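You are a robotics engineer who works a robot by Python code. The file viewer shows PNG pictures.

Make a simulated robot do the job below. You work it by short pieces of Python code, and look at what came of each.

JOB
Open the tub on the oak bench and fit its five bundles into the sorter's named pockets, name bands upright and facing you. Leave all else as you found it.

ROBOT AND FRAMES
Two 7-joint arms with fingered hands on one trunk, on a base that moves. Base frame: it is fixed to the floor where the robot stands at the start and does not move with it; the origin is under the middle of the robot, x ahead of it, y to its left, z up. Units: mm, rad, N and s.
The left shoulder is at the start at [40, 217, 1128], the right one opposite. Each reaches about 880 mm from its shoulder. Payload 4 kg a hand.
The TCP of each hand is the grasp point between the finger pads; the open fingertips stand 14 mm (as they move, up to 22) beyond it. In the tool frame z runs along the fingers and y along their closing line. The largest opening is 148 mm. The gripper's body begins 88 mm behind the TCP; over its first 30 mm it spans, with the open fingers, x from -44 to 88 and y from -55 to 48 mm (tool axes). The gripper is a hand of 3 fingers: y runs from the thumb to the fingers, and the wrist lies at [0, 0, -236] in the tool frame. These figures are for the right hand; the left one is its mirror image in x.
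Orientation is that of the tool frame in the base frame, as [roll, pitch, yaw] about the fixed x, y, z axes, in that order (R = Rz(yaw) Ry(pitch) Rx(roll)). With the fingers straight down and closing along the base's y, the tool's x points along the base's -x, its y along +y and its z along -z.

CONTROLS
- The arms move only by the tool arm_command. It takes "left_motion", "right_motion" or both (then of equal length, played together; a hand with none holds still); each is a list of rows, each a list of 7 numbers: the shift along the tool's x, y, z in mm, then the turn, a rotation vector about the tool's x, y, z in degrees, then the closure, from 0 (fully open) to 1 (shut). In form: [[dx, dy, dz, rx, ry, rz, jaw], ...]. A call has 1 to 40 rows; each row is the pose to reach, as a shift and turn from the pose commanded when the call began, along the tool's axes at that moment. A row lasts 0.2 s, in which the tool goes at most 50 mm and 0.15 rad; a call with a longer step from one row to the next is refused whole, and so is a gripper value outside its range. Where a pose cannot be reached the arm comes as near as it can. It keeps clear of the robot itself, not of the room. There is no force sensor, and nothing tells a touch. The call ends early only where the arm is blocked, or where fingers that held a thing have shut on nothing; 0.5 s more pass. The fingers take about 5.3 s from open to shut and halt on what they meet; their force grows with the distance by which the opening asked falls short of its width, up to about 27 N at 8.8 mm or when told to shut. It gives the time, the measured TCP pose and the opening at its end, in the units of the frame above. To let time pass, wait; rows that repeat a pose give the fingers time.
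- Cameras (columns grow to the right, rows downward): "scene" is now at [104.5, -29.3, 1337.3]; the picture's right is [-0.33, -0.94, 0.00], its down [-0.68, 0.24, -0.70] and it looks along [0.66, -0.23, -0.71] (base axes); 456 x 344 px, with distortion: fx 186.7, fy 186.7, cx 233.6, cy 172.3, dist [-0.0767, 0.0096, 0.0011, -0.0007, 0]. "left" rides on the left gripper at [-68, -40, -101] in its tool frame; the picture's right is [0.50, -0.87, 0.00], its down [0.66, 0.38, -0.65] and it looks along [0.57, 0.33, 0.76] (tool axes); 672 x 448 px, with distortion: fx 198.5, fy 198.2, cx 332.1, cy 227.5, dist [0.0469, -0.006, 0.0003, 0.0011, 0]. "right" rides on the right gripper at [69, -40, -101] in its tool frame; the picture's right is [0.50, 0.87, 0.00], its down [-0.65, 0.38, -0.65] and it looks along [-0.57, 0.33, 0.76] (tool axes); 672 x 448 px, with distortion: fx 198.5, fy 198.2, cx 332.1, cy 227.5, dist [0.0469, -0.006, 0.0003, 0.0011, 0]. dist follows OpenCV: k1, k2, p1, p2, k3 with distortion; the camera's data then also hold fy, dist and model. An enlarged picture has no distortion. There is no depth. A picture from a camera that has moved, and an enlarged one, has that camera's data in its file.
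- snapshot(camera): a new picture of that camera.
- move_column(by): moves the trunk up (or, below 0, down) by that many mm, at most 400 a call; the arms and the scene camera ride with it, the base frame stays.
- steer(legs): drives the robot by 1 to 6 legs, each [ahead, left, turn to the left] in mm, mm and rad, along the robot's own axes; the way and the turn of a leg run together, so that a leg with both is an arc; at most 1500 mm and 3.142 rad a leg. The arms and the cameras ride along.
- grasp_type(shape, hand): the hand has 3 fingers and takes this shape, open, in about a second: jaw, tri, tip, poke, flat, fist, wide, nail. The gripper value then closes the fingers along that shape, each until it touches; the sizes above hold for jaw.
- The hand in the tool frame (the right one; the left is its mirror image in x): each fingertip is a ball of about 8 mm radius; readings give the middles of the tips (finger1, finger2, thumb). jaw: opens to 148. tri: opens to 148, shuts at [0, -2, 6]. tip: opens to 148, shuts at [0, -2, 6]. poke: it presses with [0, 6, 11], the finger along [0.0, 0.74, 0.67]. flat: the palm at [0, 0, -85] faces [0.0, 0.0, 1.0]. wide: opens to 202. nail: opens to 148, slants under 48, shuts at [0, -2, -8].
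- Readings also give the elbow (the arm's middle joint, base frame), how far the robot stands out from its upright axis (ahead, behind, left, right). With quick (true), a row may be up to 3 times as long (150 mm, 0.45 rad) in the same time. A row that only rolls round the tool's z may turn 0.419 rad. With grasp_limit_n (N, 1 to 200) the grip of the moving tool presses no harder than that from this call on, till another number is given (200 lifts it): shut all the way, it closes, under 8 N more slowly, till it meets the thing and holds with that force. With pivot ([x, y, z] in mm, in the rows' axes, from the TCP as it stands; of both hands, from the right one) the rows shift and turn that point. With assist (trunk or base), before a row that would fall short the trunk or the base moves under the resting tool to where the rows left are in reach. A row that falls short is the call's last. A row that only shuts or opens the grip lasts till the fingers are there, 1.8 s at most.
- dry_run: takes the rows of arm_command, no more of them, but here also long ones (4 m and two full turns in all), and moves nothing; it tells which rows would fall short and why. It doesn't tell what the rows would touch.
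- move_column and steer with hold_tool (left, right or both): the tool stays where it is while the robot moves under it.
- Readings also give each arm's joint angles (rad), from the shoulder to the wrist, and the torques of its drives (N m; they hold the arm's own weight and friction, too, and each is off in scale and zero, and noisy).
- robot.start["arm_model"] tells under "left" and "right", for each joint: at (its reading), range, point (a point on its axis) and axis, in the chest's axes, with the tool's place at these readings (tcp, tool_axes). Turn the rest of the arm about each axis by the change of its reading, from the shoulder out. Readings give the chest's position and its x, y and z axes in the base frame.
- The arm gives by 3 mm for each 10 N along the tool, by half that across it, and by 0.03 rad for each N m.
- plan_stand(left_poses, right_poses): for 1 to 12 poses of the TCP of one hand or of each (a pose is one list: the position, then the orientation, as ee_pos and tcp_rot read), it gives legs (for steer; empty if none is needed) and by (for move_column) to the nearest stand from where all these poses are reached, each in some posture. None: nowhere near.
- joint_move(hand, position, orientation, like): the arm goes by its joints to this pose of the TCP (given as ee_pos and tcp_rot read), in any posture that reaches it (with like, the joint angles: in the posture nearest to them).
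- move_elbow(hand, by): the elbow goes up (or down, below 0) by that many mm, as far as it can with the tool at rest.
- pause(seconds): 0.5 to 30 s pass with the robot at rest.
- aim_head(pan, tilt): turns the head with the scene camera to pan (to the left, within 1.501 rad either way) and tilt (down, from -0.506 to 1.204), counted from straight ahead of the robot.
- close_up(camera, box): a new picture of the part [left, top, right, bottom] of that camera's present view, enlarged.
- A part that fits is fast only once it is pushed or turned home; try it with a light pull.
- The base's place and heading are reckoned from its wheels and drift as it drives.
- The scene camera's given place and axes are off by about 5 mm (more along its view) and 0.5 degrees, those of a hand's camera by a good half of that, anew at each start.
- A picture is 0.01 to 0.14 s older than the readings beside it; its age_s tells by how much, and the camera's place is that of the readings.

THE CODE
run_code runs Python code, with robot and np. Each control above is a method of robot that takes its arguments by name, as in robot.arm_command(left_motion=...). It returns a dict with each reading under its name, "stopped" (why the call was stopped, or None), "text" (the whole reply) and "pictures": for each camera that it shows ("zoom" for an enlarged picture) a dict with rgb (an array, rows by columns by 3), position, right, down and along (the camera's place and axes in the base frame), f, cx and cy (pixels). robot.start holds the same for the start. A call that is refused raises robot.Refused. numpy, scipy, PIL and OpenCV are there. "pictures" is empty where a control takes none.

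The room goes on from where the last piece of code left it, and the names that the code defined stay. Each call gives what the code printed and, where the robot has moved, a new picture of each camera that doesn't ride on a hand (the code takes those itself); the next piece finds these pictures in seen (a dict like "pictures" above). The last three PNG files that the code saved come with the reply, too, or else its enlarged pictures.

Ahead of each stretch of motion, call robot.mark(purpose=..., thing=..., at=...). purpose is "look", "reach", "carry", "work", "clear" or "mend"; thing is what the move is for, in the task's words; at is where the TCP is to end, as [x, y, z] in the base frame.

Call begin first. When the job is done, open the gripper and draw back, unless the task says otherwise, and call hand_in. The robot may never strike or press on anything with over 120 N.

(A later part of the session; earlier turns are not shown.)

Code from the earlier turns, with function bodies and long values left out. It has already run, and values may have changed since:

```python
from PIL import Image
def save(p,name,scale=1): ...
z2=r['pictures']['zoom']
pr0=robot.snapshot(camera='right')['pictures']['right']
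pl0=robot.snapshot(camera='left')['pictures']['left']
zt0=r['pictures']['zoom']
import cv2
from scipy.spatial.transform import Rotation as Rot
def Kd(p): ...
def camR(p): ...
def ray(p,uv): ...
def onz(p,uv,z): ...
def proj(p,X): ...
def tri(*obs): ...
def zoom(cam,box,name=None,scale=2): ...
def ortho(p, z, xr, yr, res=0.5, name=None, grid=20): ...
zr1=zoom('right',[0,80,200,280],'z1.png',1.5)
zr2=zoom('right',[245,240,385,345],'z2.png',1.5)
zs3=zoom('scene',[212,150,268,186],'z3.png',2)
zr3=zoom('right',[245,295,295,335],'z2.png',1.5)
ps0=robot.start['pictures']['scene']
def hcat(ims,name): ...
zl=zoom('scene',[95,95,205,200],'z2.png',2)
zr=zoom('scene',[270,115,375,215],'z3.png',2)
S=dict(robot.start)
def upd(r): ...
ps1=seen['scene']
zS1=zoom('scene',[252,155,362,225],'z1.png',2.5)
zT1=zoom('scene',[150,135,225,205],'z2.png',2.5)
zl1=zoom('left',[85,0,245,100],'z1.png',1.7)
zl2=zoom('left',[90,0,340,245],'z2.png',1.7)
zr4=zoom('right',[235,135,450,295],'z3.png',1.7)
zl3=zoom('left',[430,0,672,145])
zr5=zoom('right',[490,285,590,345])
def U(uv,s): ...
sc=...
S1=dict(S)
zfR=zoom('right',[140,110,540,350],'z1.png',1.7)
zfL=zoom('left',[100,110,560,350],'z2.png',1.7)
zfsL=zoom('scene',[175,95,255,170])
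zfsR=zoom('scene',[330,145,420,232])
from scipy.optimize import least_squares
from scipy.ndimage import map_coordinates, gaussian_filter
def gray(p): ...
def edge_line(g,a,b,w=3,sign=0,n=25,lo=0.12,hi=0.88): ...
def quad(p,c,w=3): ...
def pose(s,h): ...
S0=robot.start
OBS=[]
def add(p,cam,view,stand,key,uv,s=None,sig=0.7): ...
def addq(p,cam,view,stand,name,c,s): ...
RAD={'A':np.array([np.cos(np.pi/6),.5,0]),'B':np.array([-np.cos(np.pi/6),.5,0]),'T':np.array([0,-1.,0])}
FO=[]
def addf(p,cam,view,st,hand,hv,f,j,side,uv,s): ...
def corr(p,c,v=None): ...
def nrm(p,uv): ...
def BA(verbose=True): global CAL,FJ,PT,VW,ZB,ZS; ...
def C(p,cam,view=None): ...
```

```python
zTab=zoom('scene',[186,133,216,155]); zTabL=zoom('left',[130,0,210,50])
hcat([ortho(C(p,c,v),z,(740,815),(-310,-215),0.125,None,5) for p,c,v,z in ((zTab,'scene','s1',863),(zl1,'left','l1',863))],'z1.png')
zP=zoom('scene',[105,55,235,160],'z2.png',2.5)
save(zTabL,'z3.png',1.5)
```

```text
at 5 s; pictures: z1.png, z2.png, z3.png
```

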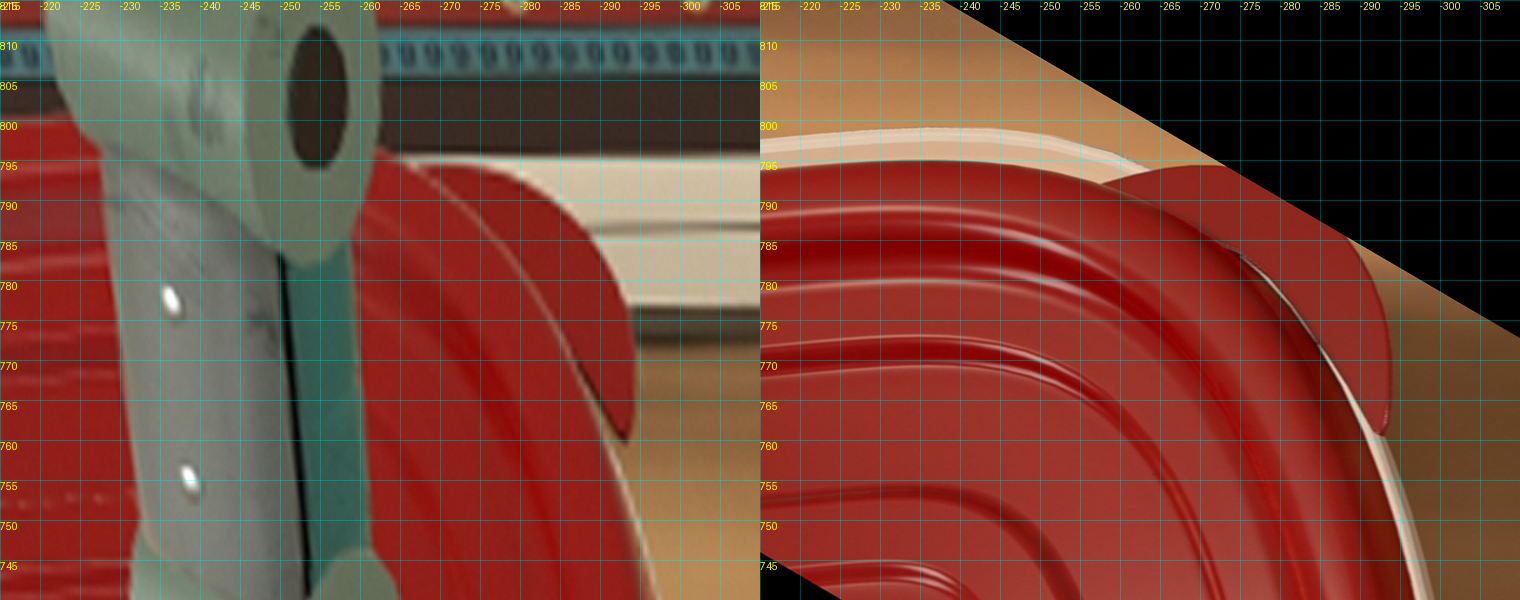

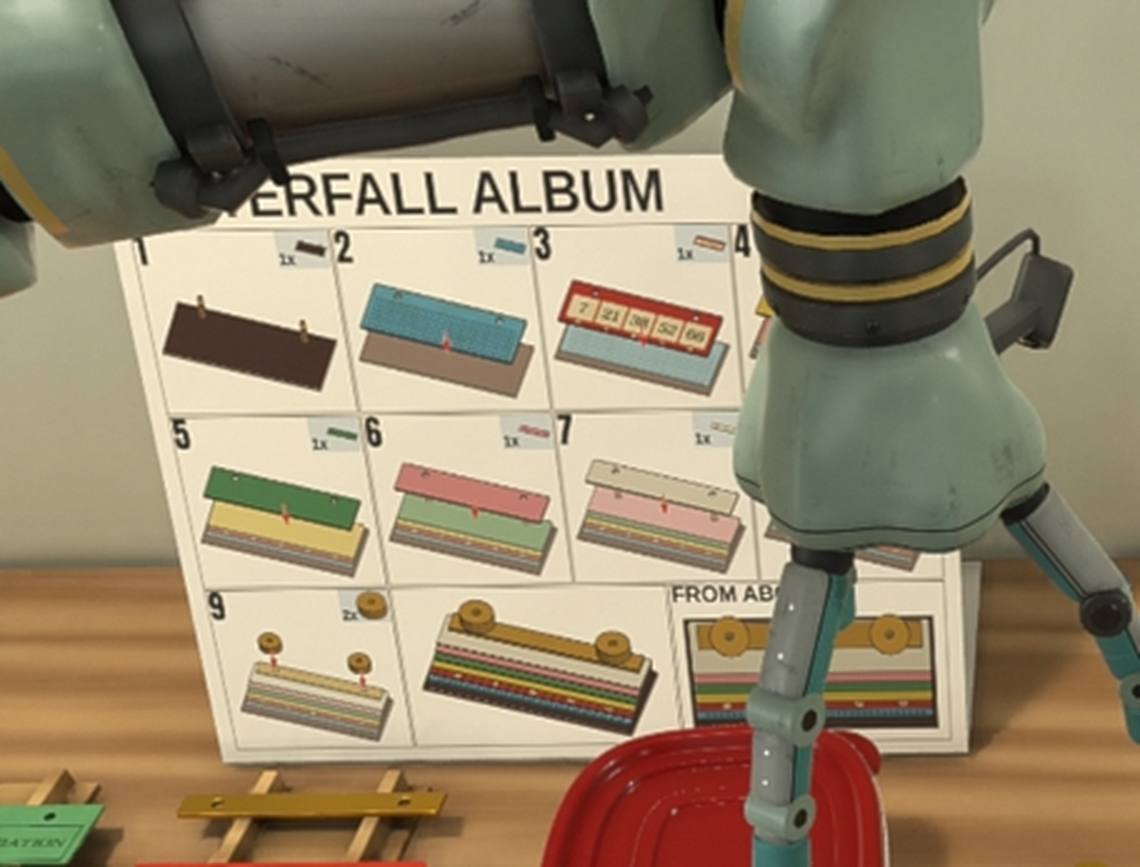

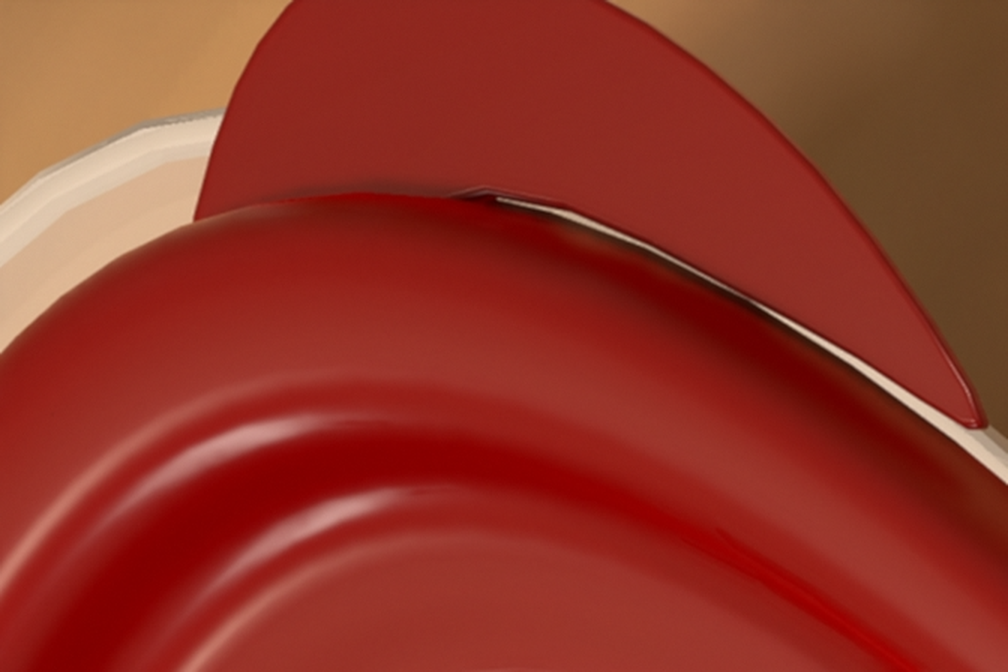

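```python
AM=robot.start['arm_model']
def fk(h,q,chest=None,full=False):
    m=AM[h];R=np.eye(3);t=np.zeros(3);pts=[]
    for i in range(7):
        a=np.array(m['axis'][i]);a=a/np.linalg.norm(a);p=np.array(m['point'][i]);pts.append(R@p+t)
        Ri=cv2.Rodrigues(a*(q[i]-m['at'][i]))[0];t=R@(p-Ri@p)+t;R=R@Ri
    cp=np.array(S['chest position']) if chest is None else chest;cR=np.array(S['chest axes']).T
    P=cp+cR@(R@np.array(m['tcp'])+t);T=cR@R@np.array(m['tool_axes']).T
    if full: return P,T,np.array([cp+cR@p for p in pts])
    return P,T
def ik(h,P,T,q0,chest=None,w=0.3,marg=0.04):
    rg=np.array(AM[h]['range']);q0=np.clip(np.array(q0,float),rg[:,0]+marg+1e-3,rg[:,1]-marg-1e-3)
    def f(q):
        p,t=fk(h,q,chest);return np.r_[p-P,200*Rot.from_matrix(t@T.T).as_rotvec(),w*(q-q0)]
    s=least_squares(f,q0,bounds=(rg[:,0]+marg,rg[:,1]-marg),max_nfev=60)
    return s.x,np.linalg.norm(s.fun[:6])
def frame(z,y):
    z=np.array(z,float);z/=np.linalg.norm(z);y=np.array(y,float);y=y-z*(y@z);y/=np.linalg.norm(y);return np.array([np.cross(y,z),y,z]).T
def Rz(d): return Rot.from_euler('z',d,degrees=True).as_matrix()
def Rx(d): return Rot.from_euler('x',d,degrees=True).as_matrix()
def Ry(d): return Rot.from_euler('y',d,degrees=True).as_matrix()
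DOWN=frame([0,0,-1],[0,1,0])
def interp(P0,T0,P1,T1,s):
    return P0+(P1-P0)*s,Rot.from_rotvec(Rot.from_matrix(T1@T0.T).as_rotvec()*s).as_matrix()@T0
def track(h,poses,chest=None,q=None,pr=True):
    q=np.array(S[h+'_joint angles'] if q is None else q);P0,T0=fk(h,q,chest)
    for P,T in poses:
        P=np.array(P,float);n=max(2,int(max(np.linalg.norm(P-P0)/40,Rot.from_matrix(T@T0.T).magnitude()/0.15)));em=0
        for s in np.linspace(0,1,n+1)[1:]:
            q,e=ik(h,*interp(P0,T0,P,T,s),q,chest);em=max(em,e)
        if pr: print(h,P,'err %.1f max %.1f'%(e,em),np.round(q,2).tolist(),'elbow',fk(h,q,chest,True)[2][3])
        P0,T0=P,T
    return q
for h in('left','right'):
    P,T,pts=fk(h,S[h+'_joint angles'],None,True);print(P,S[h+'_ee_pos'],np.round(T,3).tolist());print(pts)
print('poster BR',onz(C(zP,'scene','s1'),U((968,752),2.5),800),'BL',onz(C(zP,'scene','s1'),U((223,762),2.5),800))
print('poster M',tri((C(zP,'scene','s1'),U((662,170),2.5)),(C(z2 if False else ps0,'scene','s0'),(202,76))))
print('bench back',onz(C(zP,'scene','s1'),U((100,568),2.5),799))
ch=np.array(S['chest position'])
for dx in (0,60):
    c=ch+[dx,0,0]
    zd=Rz(10)@np.array([0,np.cos(np.radians(20)),-np.sin(np.radians(20))])
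    track('right',[([790,-350,890],frame(zd,[0,0,1])),([787,-290,863],frame(zd,[0,0,1])),([700,-222,900],DOWN@Rz(25)),([650,-226,868],DOWN@Rz(25)),([790,-520,805],DOWN@Rz(25))],c)
    track('left',[([737,-230,880],Rz(-45)@DOWN)],c)
```

```text
[ 630.4 -336.7 1007.6] [635.5, -337.8, 1002.8] [[-1.0, 0.005, 0.004], [0.005, 1.0, 0.0], [-0.004, 0.0, -1.0]]
[[ 160.3 -246.9 1128.7]
 [ 160.8 -176.8 1128.7]
 [ 260.3 -141.8 1158.6]
 [ 502.1  -88.5 1228.8]
 [ 561.2 -160.7 1239.1]
 [ 629.5 -336.7 1243.2]
 [ 629.8 -336.7 1188.2]]
[ 468.9 -725.9  971.5] [474.1, -727.3, 967.8] [[-1.0, 0.007, 0.003], [0.007, 1.0, 0.001], [-0.003, 0.001, -1.0]]
[[ 158.3 -539.8 1128.6]
 [ 157.8 -609.9 1128.7]
 [ 195.7 -712.7 1125.5]
 [ 310.8 -943.  1127.7]
 [ 378.1 -884.5 1156.7]
 [ 468.1 -726.1 1207.1]
 [ 468.3 -726.1 1152.1]]
poster BR [ 850.9 -329.2  800. ] BL [849.5  94.3 800. ]
poster M (array([ 990.2, -189.3, 1057.2]), [1.7, 1.7])
bench back [1047.1  253.3  799. ]
right [ 790. -350.  890.] err 28.7 max 28.7 [1.3, 0.01, -1.11, 0.19, -1.36, 1.7, 0.88] elbow [ 513.9 -587.3 1044.5]
right [ 787. -290.  863.] err 35.3 max 35.3 [1.27, -0.08, -1.23, 0.19, -1.2, 1.52, 0.94] elbow [ 506.7 -554.4 1031. ]
right [ 700. -222.  900.] err 22.2 max 22.2 [1.58, -0.36, -1.57, 0.59, -2.13, 1.8, 2.39] elbow [ 489.9 -454.9 1132.5]
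right [ 650. -226.  868.] err 0.2 max 10.7 [1.52, -0.36, -1.57, 0.71, -2.21, 1.88, 2.48] elbow [ 489.5 -454.9 1111.9]
right [ 790. -520.  805.] err 0.0 max 0.0 [1.43, -0.01, -1.58, 0.32, -2.13, 1.73, 1.8] elbow [ 519.7 -579.8 1078.5]
left [ 737. -230.  880.] err 0.0 max 0.0 [1.67, 0.38, -1.83, 1.12, -1.91, 1.69, -2.15] elbow [ 510.7  -70.8 1154.5]
right [ 790. -350.  890.] err 0.0 max 0.0 [1.13, 0.12, -0.8, 0.61, -1.7, 1.73, 1.08] elbow [ 557.7 -633.3  993.4]
right [ 787. -290.  863.] err 0.0 max 0.0 [1.16, -0.05, -0.8, 0.37, -1.7, 1.68, 0.98] elbow [ 560.1 -572.5 1003. ]
right [ 700. -222.  900.] err 0.0 max 0.0 [1.52, -0.35, -1.41, 0.78, -2.42, 2.04, 2.44] elbow [ 550.9 -457.5 1115.7]
right [ 650. -226.  868.] err 0.0 max 0.0 [1.42, -0.26, -1.42, 1.12, -2.48, 2.06, 2.66] elbow [ 560.8 -489.8 1081. ]
right [ 790. -520.  805.] err 0.0 max 0.0 [1.35, 0.29, -1.42, 1.07, -2.39, 1.87, 2.17] elbow [ 568.1 -689.2 1055.3]
left [ 737. -230.  880.] err 0.0 max 0.0 [1.69, 0.51, -1.82, 1.48, -1.95, 1.67, -1.91] elbow [ 552.8  -25.  1161.3]
at 5 s; pictures: none, as the robot has not moved
```

```python
for uv in ((800,230),(900,275),(1000,310)):
    o,v=ray(C(pr0,'right'),U(uv,1.5)); print([ (o+v*(y-o[1])/v[1]) for y in (0,100,150)])
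o,v=ray(C(pl0,'left'),U((945,520),1.5)); print([o+v*(x-o[0])/v[0] for x in (150,200,240)])
for z in(950,1000,1050): print(onz(C(ps1,'scene'),(230,246),z))
print('bench edge',onz(C(zS1,'scene'),U((100,807),2.5),799),onz(C(zS1,'scene'),U((1000,794),2.5),799))
for d in ([55,50,0],[55,50,-40],[55,80,0]):
    c=ch+d;print(d)
    zd=Rz(10)@np.array([0,np.cos(np.radians(20)),-np.sin(np.radians(20))])
    track('right',[([790,-350,890],frame(zd,[0,0,1])),([787,-290,863],frame(zd,[0,0,1])),([650,-226,930],Rz(-85.5)@DOWN),([650,-226,868],Rz(-85.5)@DOWN),([800,-540,805],Rz(-90)@DOWN)],c)
    track('right',[([650,-226,930],Rz(34.5)@DOWN),([650,-226,868],Rz(34.5)@DOWN),([800,-540,805],Rz(30)@DOWN)],c)
    track('right',[([700,-222,930],Rz(-25.5)@DOWN),([700,-222,868],Rz(-25.5)@DOWN),([800,-600,805],Rz(-120)@DOWN)],c)
    track('left',[([737,-230,880],Rz(-45)@DOWN)],c)
```

```text
[array([231.7,   0. , 712. ]), array([217., 100., 616.]), array([209.6, 150. , 567.9])]
[array([229.9,   0. , 823.8]), array([214.7, 100. , 757.4]), array([207.1, 150. , 724.2])]
[array([223.7,   0. , 885.3]), array([206.9, 100. , 835.3]), array([198.5, 150. , 810.2])]
[array([ 150. , -157.1,  995.1]), array([ 200. , -136.6, 1007.2]), array([ 240. , -120.3, 1016.8])]
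[ 361.8 -388.5  950. ]
[ 344.2 -389.6 1000. ]
[ 326.6 -390.8 1050. ]
bench edge [ 467.4 -481.3  799. ] [ 468.2 -755.8  799. ]
[55, 50, 0]
right [ 790. -350.  890.] err 0.0 max 0.0 [1.16, 0.18, -0.84, 0.55, -1.67, 1.83, 0.97] elbow [ 553.6 -607.5 1002.4]
right [ 787. -290.  863.] err 0.0 max 0.0 [1.16, 0.04, -0.84, 0.41, -1.68, 1.75, 0.94] elbow [ 556.1 -556.3 1000.2]
right [ 650. -226.  930.] err 54.2 max 54.2 [1.51, -0.33, -1.21, 0.75, -2.82, 2.58, 2.96] elbow [ 550.  -416.4 1119.4]
right [ 650. -226.  868.] err 61.6 max 61.6 [1.4, -0.36, -1.21, 0.65, -2.82, 2.44, 2.96] elbow [ 542.6 -406.8 1082.2]
right [ 800. -540.  805.] err 0.0 max 58.9 [1.2, 0.33, -1.02, 1.0, -2.82, 2.12, 2.94] elbow [ 547.7 -657.5 1016. ]
right [ 650. -226.  930.] err 0.0 max 0.0 [1.55, -0.11, -1.41, 1.3, -2.38, 2.14, 1.63] elbow [ 572.9 -491.5 1125.1]
right [ 650. -226.  868.] err 0.0 max 0.0 [1.43, -0.11, -1.44, 1.3, -2.44, 2.05, 1.66] elbow [ 570.1 -492.9 1081.4]
right [ 800. -540.  805.] err 0.0 max 0.0 [1.37, 0.39, -1.44, 1.0, -2.33, 1.83, 1.07] elbow [ 555.2 -672.9 1062.5]
right [ 700. -222.  930.] err 0.0 max 0.0 [1.5, -0.2, -1.28, 1.0, -2.6, 2.24, 2.38] elbow [ 565.4 -461.1 1112.7]
right [ 700. -222.  868.] err 0.0 max 0.0 [1.38, -0.2, -1.3, 1.01, -2.64, 2.15, 2.42] elbow [ 561.1 -462.  1069.6]
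right [ 800. -600.  805.] err 33.3 max 34.7 [1.41, 0.1, -0.92, 0.07, -2.82, 1.93, 2.96] elbow [ 576.8 -573.5 1087.5]
left [ 737. -230.  880.] err 0.0 max 0.0 [1.68, 0.4, -1.8, 1.41, -1.95, 1.68, -1.86] elbow [ 563.6  -15.3 1159.3]
[55, 50, -40]
right [ 790. -350.  890.] err 0.0 max 0.0 [1.18, 0.22, -0.81, 0.68, -1.68, 1.82, 1.1] elbow [ 554.2 -621.8  970.4]
right [ 787. -290.  863.] err 0.0 max 0.0 [1.16, 0.1, -0.81, 0.61, -1.69, 1.72, 1.12] elbow [ 555.5 -578.6  960. ]
right [ 650. -226.  930.] err 47.6 max 47.6 [1.58, -0.31, -1.21, 0.81, -2.82, 2.66, 2.96] elbow [ 552.8 -423.8 1104.1]
right [ 650. -226.  868.] err 57.3 max 57.3 [1.47, -0.35, -1.22, 0.71, -2.82, 2.53, 2.96] elbow [ 547.  -410.9 1066.6]
right [ 800. -540.  805.] err 0.0 max 54.5 [1.27, 0.35, -1.04, 1.04, -2.82, 2.21, 2.92] elbow [ 552.8 -663.2  998.6]
right [ 650. -226.  930.] err 0.0 max 0.0 [1.63, -0.12, -1.39, 1.27, -2.34, 2.19, 1.59] elbow [ 571.6 -489.3 1114.7]
right [ 650. -226.  868.] err 0.0 max 0.0 [1.51, -0.11, -1.42, 1.3, -2.4, 2.11, 1.64] elbow [ 572.6 -492.4 1069.9]
right [ 800. -540.  805.] err 0.0 max 0.0 [1.44, 0.4, -1.46, 1.04, -2.31, 1.9, 1.06] elbow [ 557.2 -678.3 1047. ]
right [ 700. -222.  930.] err 0.0 max 0.0 [1.59, -0.21, -1.28, 0.97, -2.56, 2.29, 2.34] elbow [ 564.7 -458.2 1102.6]
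right [ 700. -222.  868.] err 0.0 max 0.0 [1.46, -0.2, -1.29, 1.01, -2.61, 2.2, 2.4] elbow [ 564.7 -462.1 1057.5]
right [ 800. -600.  805.] err 35.2 max 35.2 [1.47, 0.09, -1.04, 0.07, -2.77, 2.02, 2.96] elbow [ 578.7 -569.1 1068.3]
left [ 737. -230.  880.] err 0.0 max 0.0 [1.75, 0.4, -1.79, 1.41, -1.92, 1.74, -1.9] elbow [ 560.5  -15.3 1144. ]
[55, 80, 0]
right [ 790. -350.  890.] err 0.0 max 0.0 [1.17, 0.23, -0.86, 0.53, -1.66, 1.88, 0.91] elbow [ 552.4 -593.3 1006.1]
right [ 787. -290.  863.] err 0.0 max 0.0 [1.15, 0.11, -0.85, 0.46, -1.66, 1.78, 0.92] elbow [ 554.2 -549.3  996.6]
right [ 650. -226.  930.] err 56.1 max 56.1 [1.48, -0.21, -1.21, 0.94, -2.82, 2.64, 2.96] elbow [ 564.9 -430.  1108.8]
right [ 650. -226.  868.] err 64.2 max 64.2 [1.37, -0.23, -1.21, 0.85, -2.82, 2.5, 2.96] elbow [ 557.6 -420.5 1069.6]
right [ 800. -540.  805.] err 0.0 max 59.3 [1.2, 0.38, -1.01, 1.01, -2.81, 2.12, 2.9] elbow [ 542.3 -645.2 1016.7]
right [ 650. -226.  930.] err 0.0 max 0.0 [1.54, -0.03, -1.4, 1.4, -2.38, 2.15, 1.63] elbow [ 577.4 -492.4 1122.6]
right [ 650. -226.  868.] err 0.0 max 0.0 [1.42, -0.02, -1.44, 1.4, -2.44, 2.07, 1.67] elbow [ 574.2 -493.8 1078.8]
right [ 800. -540.  805.] err 0.0 max 0.0 [1.37, 0.44, -1.44, 1.01, -2.32, 1.82, 1.03] elbow [ 549.  -660.7 1063.4]
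right [ 700. -222.  930.] err 0.0 max 0.0 [1.49, -0.11, -1.28, 1.13, -2.59, 2.26, 2.39] elbow [ 572.8 -464.  1107.9]
right [ 700. -222.  868.] err 0.0 max 0.0 [1.37, -0.11, -1.3, 1.13, -2.64, 2.17, 2.43] elbow [ 567.8 -465.  1064.2]
right [ 800. -600.  805.] err 30.5 max 30.5 [1.41, 0.14, -0.91, 0.07, -2.82, 1.91, 2.96] elbow [ 575.8 -558.8 1087. ]
left [ 737. -230.  880.] err 0.0 max 0.0 [1.67, 0.33, -1.8, 1.37, -1.95, 1.68, -1.83] elbow [ 570.6   -9.6 1158.1]
at 5 s; pictures: none, as the robot has not moved
```

```python
from scipy.ndimage import gaussian_filter1d
CMD={};JAW={'left':0.,'right':0.}
def cur(h): return pose(S,h)
def dense(P0,T0,j0,wps,v,w,rnd):
    Ps=[P0];Qs=[Rot.from_matrix(T0).as_quat()];Js=[j0];P,T,j=P0,T0,j0
    for wp in wps:
        P1=np.array(wp[0],float);T1=wp[1];j1=wp[2] if len(wp)>2 and wp[2] is not None else j
        c=max(np.linalg.norm(P1-P)/(wp[3] if len(wp)>3 else v),Rot.from_matrix(T1@T.T).magnitude()/w,abs(j1-j)/0.04,0.05)
        for s in np.linspace(0,1,int(np.ceil(c*20))+1)[1:]:
            p,t=interp(P,T,P1,T1,s);q=Rot.from_matrix(t).as_quat()
            Ps.append(p);Qs.append(q if q@Qs[-1]>0 else -q);Js.append(j+(j1-j)*s)
        P,T,j=P1,T1,j1
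    A=np.c_[Ps,Qs,Js]
    if rnd>0:
        k=int(rnd*20);A=np.r_[[A[0]]*k,A,[A[-1]]*k]
        ker=np.hanning(2*k+1);ker/=ker.sum()
        A=np.stack([np.convolve(np.pad(a,k,'edge'),ker,'valid') for a in A.T],1)
    return A
def plan(left=None,right=None,v=38,w=0.125,rnd=1.0,ref='meas'):
    D={};base={}
    for h,wps in(('left',left),('right',right)):
        if wps is None: continue
        base[h]=CMD[h] if (ref=='cmd' or (isinstance(ref,dict) and ref.get(h)=='cmd')) and h in CMD else cur(h)
        D[h]=dense(*base[h],JAW[h],wps,v,w,rnd)
    n=max(int(np.ceil((len(A)-1)/20)) for A in D.values());rows={};ab={}
    for h,A in D.items():
        P0,T0=base[h];rows[h+'_motion']=[];ab[h]=[]
        for i in range(1,n+1):
            a=A[int(round(i*(len(A)-1)/n))];T=Rot.from_quat(a[3:7]).as_matrix();j=float(np.clip(a[7],0,1));ab[h].append((a[:3],T,j))
            rows[h+'_motion'].append([float(x) for x in np.r_[T0.T@(a[:3]-P0),Rot.from_matrix(T0.T@T).as_rotvec(degrees=True),j]])
    return rows,ab
def tips(h):
    P,T=cur(h);return P+np.array(S[h+'_fingertips'])@T.T
def report(h):
    P,T=cur(h);e=''
    if h in CMD: e='dP %s dR %s'%(P-CMD[h][0],Rot.from_matrix(T@CMD[h][1].T).as_rotvec(degrees=True))
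    print(h,'t',S['time_s'],'pos',P,e,'gap',S[h+'_finger_gap'],'q',np.round(S[h+'_joint angles'],2).tolist(),'tq',S[h+'_joint torques'],'tipsT',S[h+'_fingertips'])
def go(left=None,right=None,v=38,w=0.125,rnd=1.0,ref='meas',dry=False,**kw):
    rows,ab=plan(left,right,v,w,rnd,ref);n=len(next(iter(rows.values())))
    if dry:
        r=robot.dry_run(**rows);print(n,'rows:',r['text']);return r
    r=upd(robot.arm_command(**rows,**kw))
    for h in ab: CMD[h]=ab[h][-1][:2];JAW[h]=ab[h][-1][2];report(h)
    return r
def grip(h,j,n=1,**kw):
    r=upd(robot.arm_command(**{h+'_motion':[[0,0,0,0,0,0,float(j)]]*n},**kw));JAW[h]=j;report(h);return r
def jr(r): return 1-2*(r-8)/148
def tipT(f,r): return RAD[f]*r+[0,0,14-8*((r-45)/37)**2]
robot.mark(purpose='reach',thing='tub',at=[798,-330,875])
r=upd(robot.steer(legs=[[70,50,0]]));print(S['robot x, y, heading'])
dB=Rz(-15)@[1,0,0];TL=Rot.from_rotvec(np.cross([0,0,1],dB)*np.radians(10)).as_matrix()@Rz(-45)@DOWN
PL=np.array([800.5,-238,869])-TL@tipT('B',65);print(PL,[PL+TL@tipT(f,65) for f in 'ABT'])
zd=Rz(15)@np.array([0,np.cos(np.radians(15)),-np.sin(np.radians(15))]);TR=frame(zd,[0,0,1])@Rz(30)
PR=np.array([787.3,-285.2,862.5])-TR@(tipT('A',10)+tipT('T',10))/2;print(PR,[PR+TR@tipT(f,10) for f in 'ABT'])
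wl=[(PL+[0,0,30],TL,jr(65))];wr=[([730,-480,935],interp(*cur('right'),PR,TR,0.7)[1],jr(35)),(PR-zd*45,TR,jr(22))]
go(wl,wr,dry=True);go(wl+[(PL,TL)],wr+[(PR,TR)],dry=True)
```

```text
[189.8, -342.8, -0.003]
[ 740.6 -222.   891.8] [array([ 722.3, -158.8,  885.9]), array([ 800.5, -238. ,  869. ]), array([ 693.2, -267.5,  885.9])]
[ 793.8 -290.3  864.3] [array([ 786.7, -283. ,  870.9]), array([ 801.8, -281.3,  862.5]), array([ 787.9, -287.4,  854.1])]
23 rows: right hand would fall short: row 22, 23 (row 22: the arm is stretched; short by 19.0 mm and 0.035 rad; the last pose is in reach with the trunk moved by -100.0 mm; with assist the robot looks for a place from which the rows are in reach)
left fingertips at the last pose, as now bent (base frame): [[817.0, -241.0, 903.0], [718.0, -142.0, 924.0], [682.0, -279.0, 925.0]]
right fingertips at the last pose, as now bent (base frame): [[759.0, -317.0, 943.0], [882.0, -303.0, 874.0], [768.0, -353.0, 806.0]]
24 rows: right hand would fall short: row 22, 23, 24 (row 22: the arm is stretched; short by 28.0 mm and 0.052 rad; the last pose is in reach with the trunk moved by -50.0 mm; with assist the robot looks for a place from which the rows are in reach)
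left fingertips at the last pose, as now bent (base frame): [[817.0, -241.0, 873.0], [718.0, -142.0, 894.0], [682.0, -279.0, 895.0]]
right fingertips at the last pose, as now bent (base frame): [[747.0, -275.0, 931.0], [871.0, -261.0, 862.0], [757.0, -311.0, 794.0]]
at 7 s; pictures: scene
```

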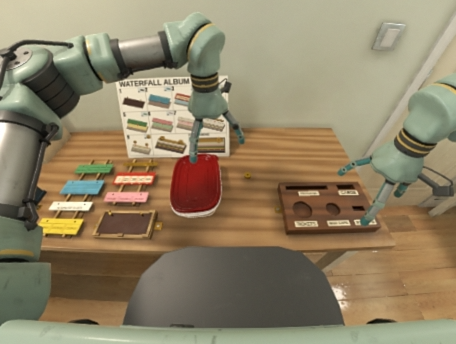

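```python
S2=dict(S)
zS2=zoom('scene',[270,170,395,245]);zT2=zoom('scene',[160,145,235,225],'z2.png',2)
zr6=zoom('right',[200,60,500,280],'z1.png',1.5)
LAB=['pc','ca','ti','mi','st']
def labels(p,cam,names=LAB,shift=(0,0),w=6):
    c=C(p,cam);out={}
    for n in names:
        X=np.array([PT['s_'+n+k] for k in('TL','TR','BR','BL')]);q=quad(p,proj(c,X+[*shift,0]),w)
        Y=np.array([onz(c,u,ZS) for u in q]);out[n]=q;print(cam,n,(Y-X).mean(0)[:2],np.abs(Y-X-(Y-X).mean(0)).max().round(2))
    return out
labels(zS2,'scene',['pc','ti','mi']);labels(zr6,'right')
zl4=zoom('left',[150,40,330,170]);zTab2=zoom('scene',[200,147,228,168])
hcat([ortho(C(p,c),z,(740,815),(-310,-215),0.125,None,5) for p,c,z in ((zTab2,'scene',863),(zl4,'left',863))],'z3.png')
zd=Rz(4)@np.array([0,np.cos(np.radians(16)),-np.sin(np.radians(16))]);TR=frame(zd,[0,0,1])@Rz(30)
PR=np.array([787.3,-285.2,862.5])-TR@(tipT('A',10)+tipT('T',10))/2
wr=[([730,-480,935],interp(*cur('right'),PR,TR,0.7)[1],jr(35)),(PR-zd*45,TR,jr(22))]
go(wl,wr,dry=True);go(wl+[(PL,TL)],wr+[(PR,TR)],dry=True)
```

```text
scene pc [1.  0.2] 0.12
scene ti [0.8 0.1] 0.14
scene mi [0.9 0.1] 0.16
right pc [ 0.5 -0.2] 0.12
right ca [-0.6  0. ] 4.24
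right ti [-0.2 -0.3] 4.05
right mi [ 0.6 -0. ] 0.15
right st [-1.1  0.1] 1.74
23 rows: every row is in reach
left fingertips at the last pose, as now bent (base frame): [[817.0, -241.0, 903.0], [718.0, -142.0, 924.0], [682.0, -279.0, 925.0]]
right fingertips at the last pose, as now bent (base frame): [[752.0, -310.0, 943.0], [876.0, -321.0, 875.0], [755.0, -349.0, 807.0]]
24 rows: every row is in reach
left fingertips at the last pose, as now bent (base frame): [[817.0, -241.0, 873.0], [718.0, -142.0, 894.0], [682.0, -279.0, 895.0]]
right fingertips at the last pose, as now bent (base frame): [[749.0, -266.0, 931.0], [873.0, -278.0, 862.0], [752.0, -306.0, 794.0]]
at 7 s; pictures: scene, z2.png, z1.png, z3.png
```

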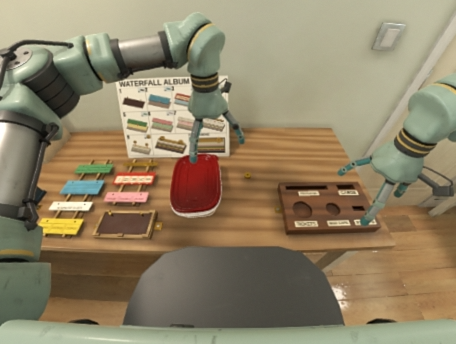

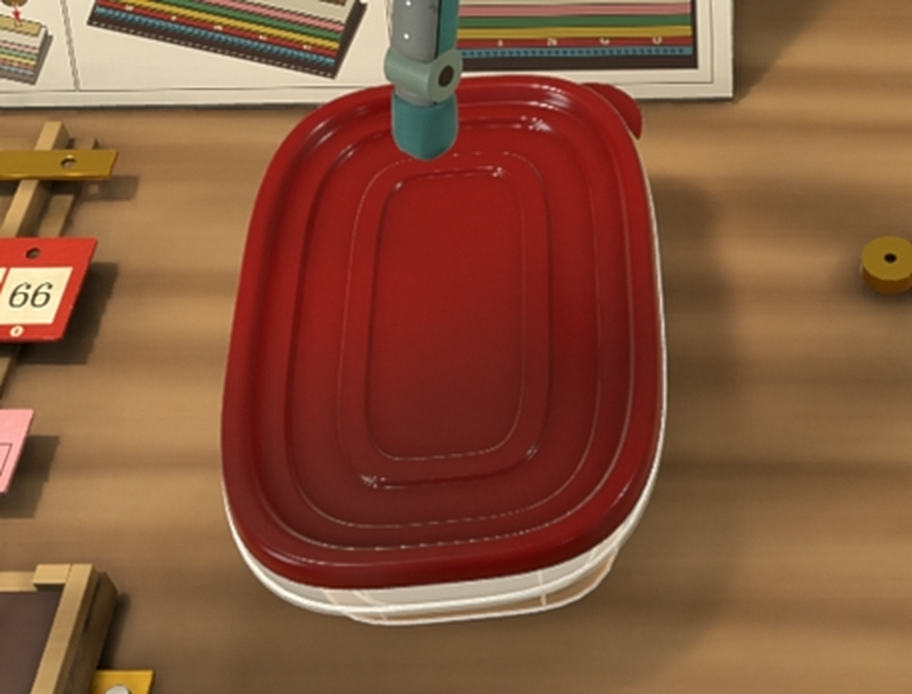

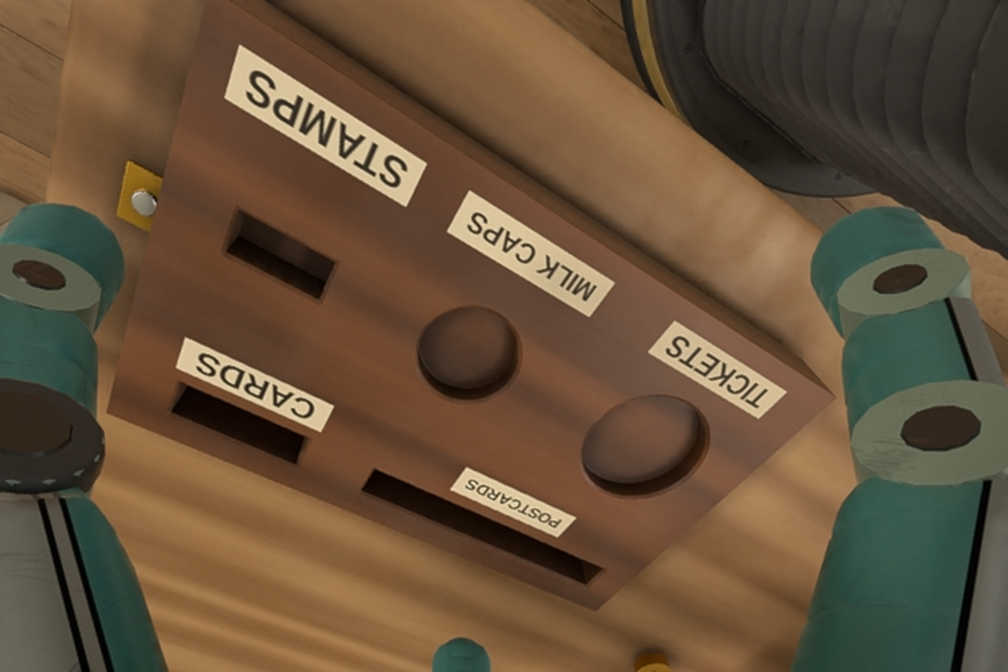

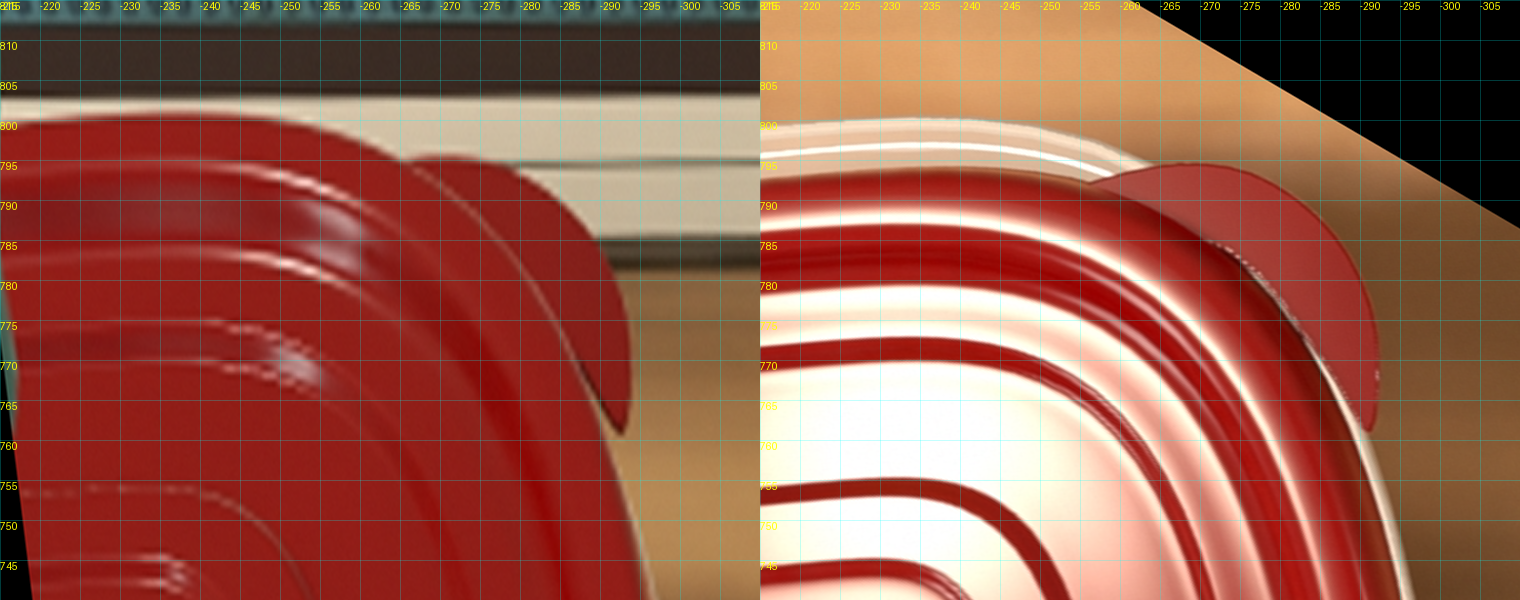

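```python
robot.mark(purpose='reach',thing="tub's far flange (left hand) and lid's tab (right hand)",at=[float(x) for x in PR])
r=go(wl,wr)
pr2=robot.snapshot(camera='right')['pictures']['right'];pl2=robot.snapshot(camera='left')['pictures']['left']
hcat([Image.fromarray(pl2['rgb']),Image.fromarray(pr2['rgb'])],'z1.png')
def zoomat(cam,X,half,name=None,scale=1.5,p=None):
    p=p or robot.snapshot(camera=cam)['pictures'][cam];c=C(p,cam);u=proj(c,X)[0];d=(np.array(X)-c['position'])@camR(c)[:,2];hw=max(half*p['f']/d,8);H,W=p['rgb'].shape[:2];a=W/H
    return zoom(cam,[max(0,u[0]-hw*a),max(0,u[1]-hw),min(W,u[0]+hw*a),min(H,u[1]+hw)],name,scale)
zr7=zoomat('right',[780,-280,860],45,'z2.png');zl5=zoomat('left',[790,-260,863],40,'z3.png')
```

```text
left t 12.5 pos [ 738.8 -221.1  923.7] dP [-1.8  0.9  1.9] dR [ 0.3  0.1 -0.1] gap 114.5 q [1.78, 0.34, -1.86, 1.29, -1.83, 1.9, -2.07] tq [20.42, -0.4, 5.65, -2.03, 0.03, 0.34, 0.05] tipsT [[-55.7, 33.2, 6.0], [55.8, 33.0, 6.1], [0.1, -65.1, 5.0]]
right t 12.5 pos [ 794.8 -333.5  876.9] dP [-1.   1.1  0.1] dR [-0.3  0.1  0. ] gap 28.7 q [0.97, 0.26, -0.71, 0.92, -1.65, 1.59, 1.79] tq [18.48, -0.9, 3.69, 5.13, 0.85, 0.26, 0.01] tipsT [[17.9, 11.1, 5.8], [-18.5, 11.3, 6.1], [0.0, -22.4, 5.8]]
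at 12 s; pictures: scene, z1.png, z2.png, z3.png
```

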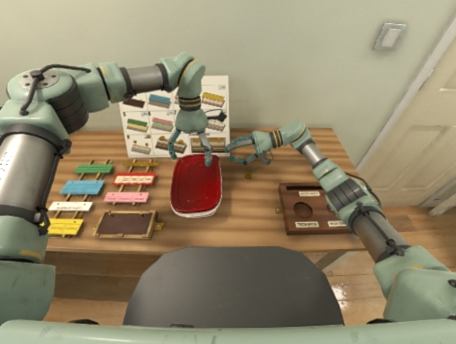

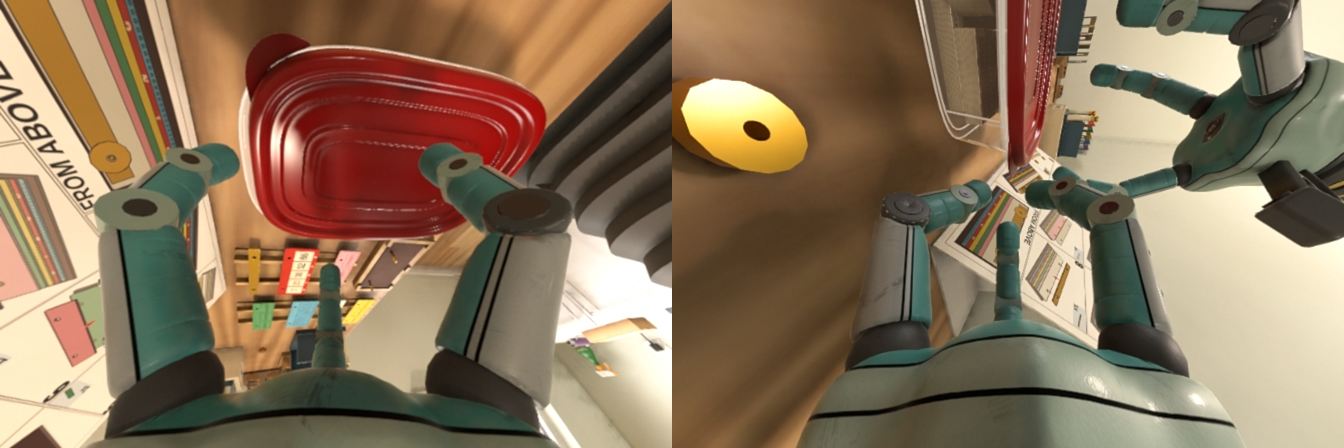

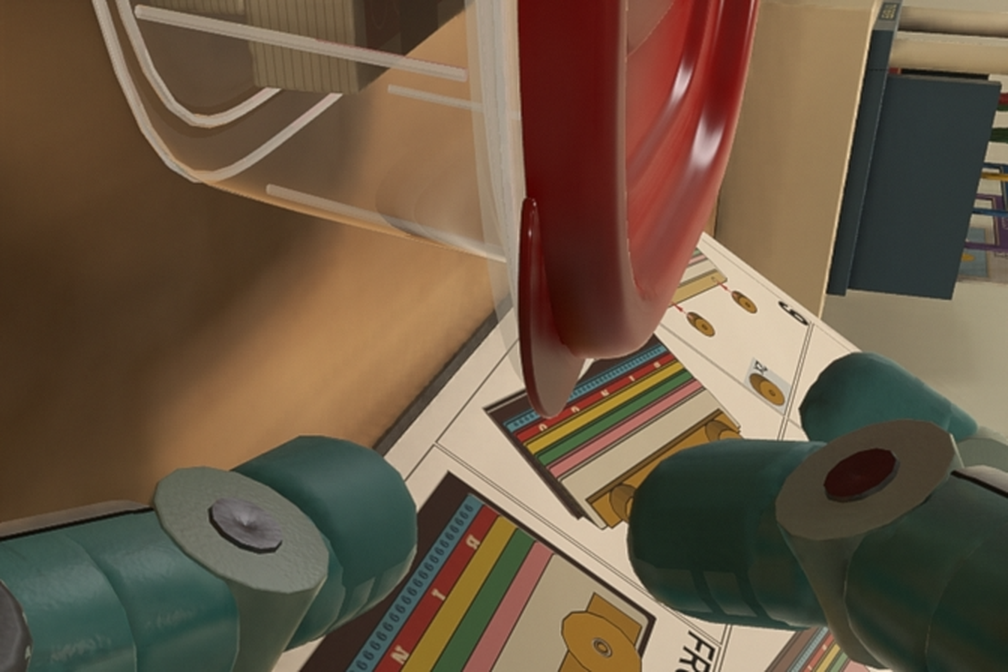

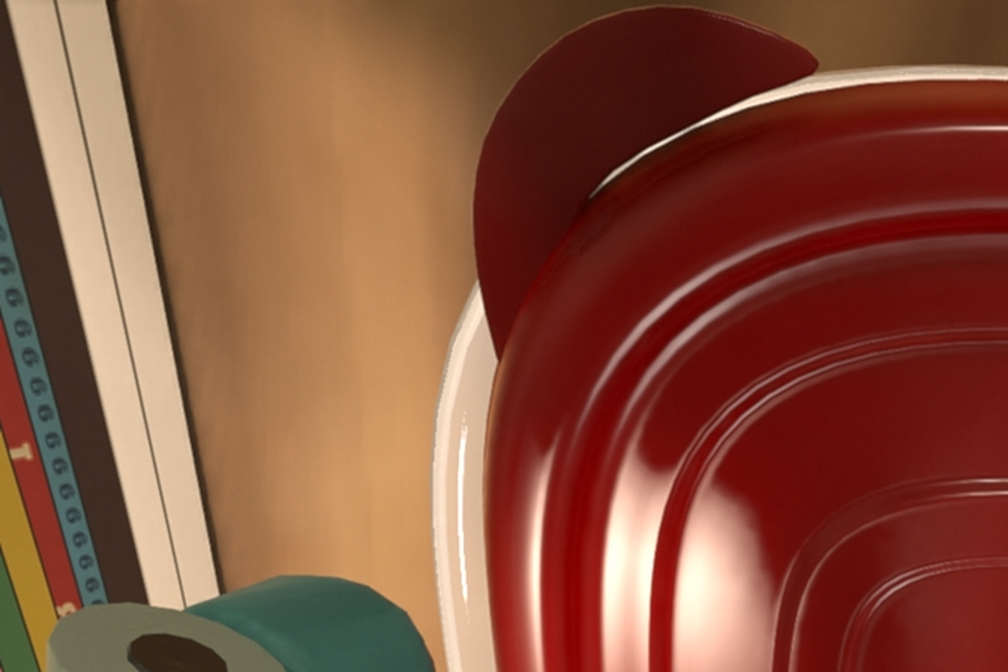

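```python
def tipT(f,r): return RAD[f]*r+[0,0,6]
S3=dict(S)
cr,cl=C(zr7,'right'),C(zl5,'left')
print('tab end',tri((cr,U((530,199),1.5)),(cl,U((819,66),1.5))))
def ony(p,uv,y): o,v=ray(p,uv);return o+v*(y-o[1])/v[1]
def onx(p,uv,x): o,v=ray(p,uv);return o+v*(x-o[0])/v[0]
for n,uv,y in(('skirt bottom',(523,150),-291),('rim top',(626,150),-285),('flange top',(497,150),-293.5),('flange bot',(475,150),-293.5),('tab edge',(520,330),-290),('wall top',(467,75),-280),('wall bot',(137,10),-272)):
    print(n,ony(cr,U(uv,1.5),y))
for z in(863,860): print(z,[onz(cl,U(uv,1.5),z)[:2] for uv in((433,450),(445,350),(484,450),(545,48),(500,105),(600,15))])
zr8=zoom('right',[225,0,405,150],'z1.png',1.7)
zs6=zoom('scene',[160,100,285,185],'z2.png',2.5)
print(tips('left'),tips('right'))
```

```text
tab end (array([ 759.5, -291.9,  865.5]), [0.2, 0.2])
skirt bottom [ 754.8 -291.   864.2]
rim top [ 755.1 -285.   874.9]
flange top [ 754.4 -293.5  861.9]
flange bot [ 754.6 -293.5  859.3]
tab edge [ 775.7 -290.   864.2]
wall top [ 749.4 -280.   854.1]
wall bot [ 746.1 -272.   806.4]
863 [array([ 798. , -245.2]), array([ 796.2, -256.6]), array([ 792.2, -246.5]), array([ 785.8, -286.1]), array([ 790.1, -280.5]), array([ 780.8, -290. ])]
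860 [array([ 798.5, -244.1]), array([ 796.7, -255.7]), array([ 792.5, -245.5]), array([ 786.1, -285.8]), array([ 790.4, -280.1]), array([ 780.9, -289.8])]
[[ 799.7 -236.4  906.3]
 [ 722.2 -158.1  923.6]
 [ 692.3 -266.9  924.3]] [[ 784.2 -323.4  893.1]
 [ 816.  -326.   875.6]
 [ 783.6 -334.2  856.7]]
at 12 s; pictures: z1.png, z2.png
```

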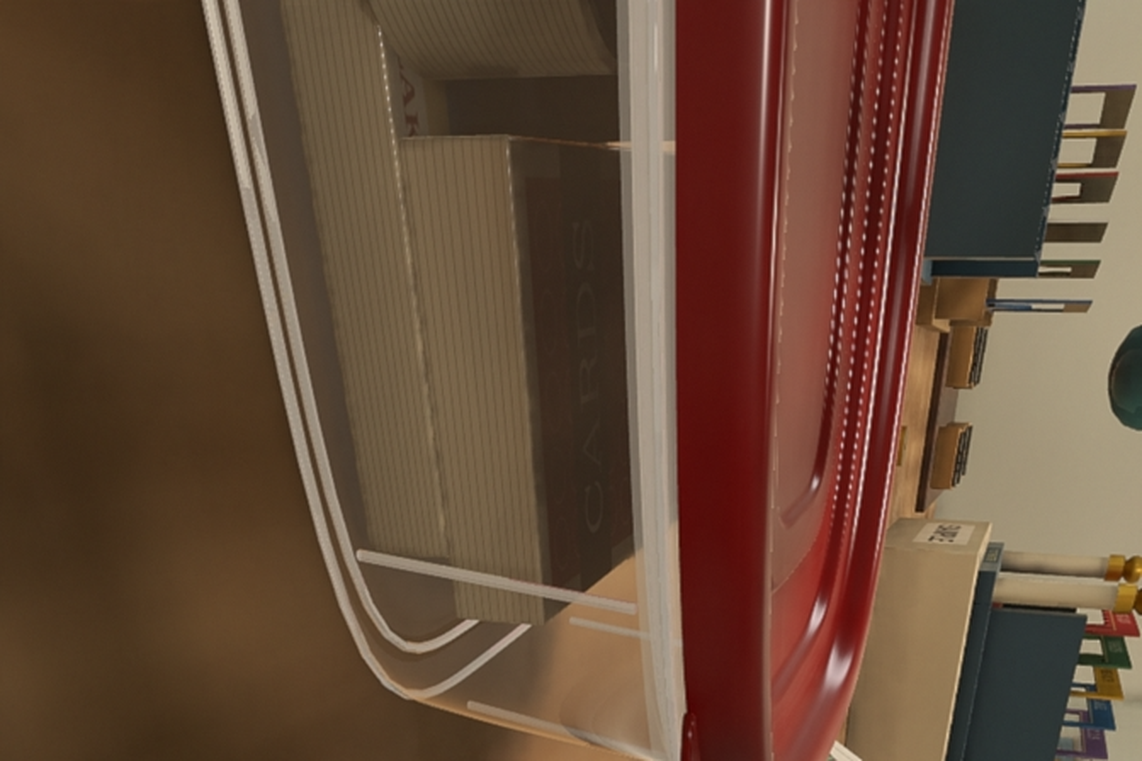

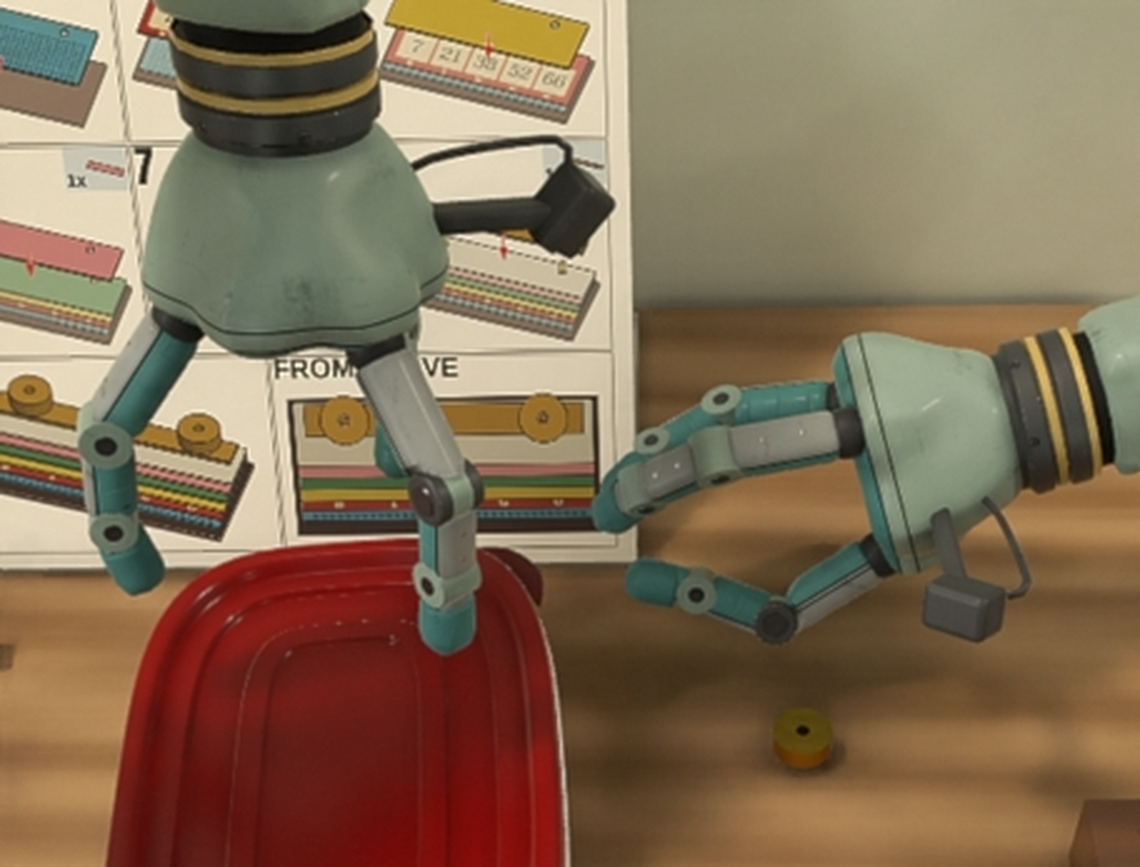

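```python
PL=np.array([800.9,-238,870.3])-TL@tipT('B',65)
PR=np.array([786.6,-284.4,864.8])-TR@(tipT('A',10)+tipT('T',10))/2
r=go([(PL,TL)],[(PR,TR,jr(15))],v=9)
print(tips('left'),tips('right'))
zr7=zoomat('right',[785,-280,864],35,'z2.png');zl5=zoomat('left',[790,-260,863],40,'z3.png')
```

```text
left t 14.6 pos [ 741.6 -220.7  887.2] dP [ 1.5  1.  -0.3] dR [-0.3  0.1 -0.2] gap 114.5 q [1.71, 0.34, -1.86, 1.29, -1.84, 1.83, -2.04] tq [20.29, -0.23, 5.01, -1.78, 0.12, 0.23, 0.07] tipsT [[-55.7, 33.2, 6.0], [55.8, 33.0, 6.1], [0.1, -65.1, 5.0]]
right t 14.6 pos [ 793.  -288.6  864.6] dP [ 1.   1.2 -1.9] dR [-0.3 -0.1  0. ] gap 12.6 q [0.96, 0.18, -0.72, 0.9, -1.66, 1.51, 1.82] tq [18.2, -2.77, 3.42, 5.23, 0.98, 0.41, -0.05] tipsT [[11.8, 7.3, 5.9], [-11.6, 7.6, 5.0], [-0.2, -15.3, 5.5]]
[[ 802.4 -236.3  870. ]
 [ 725.1 -157.7  886.4]
 [ 695.  -266.4  888.3]] [[ 785.8 -280.   874.7]
 [ 806.5 -282.6  864. ]
 [ 785.5 -287.6  850.2]]
at 15 s; pictures: scene, z2.png, z3.png
```

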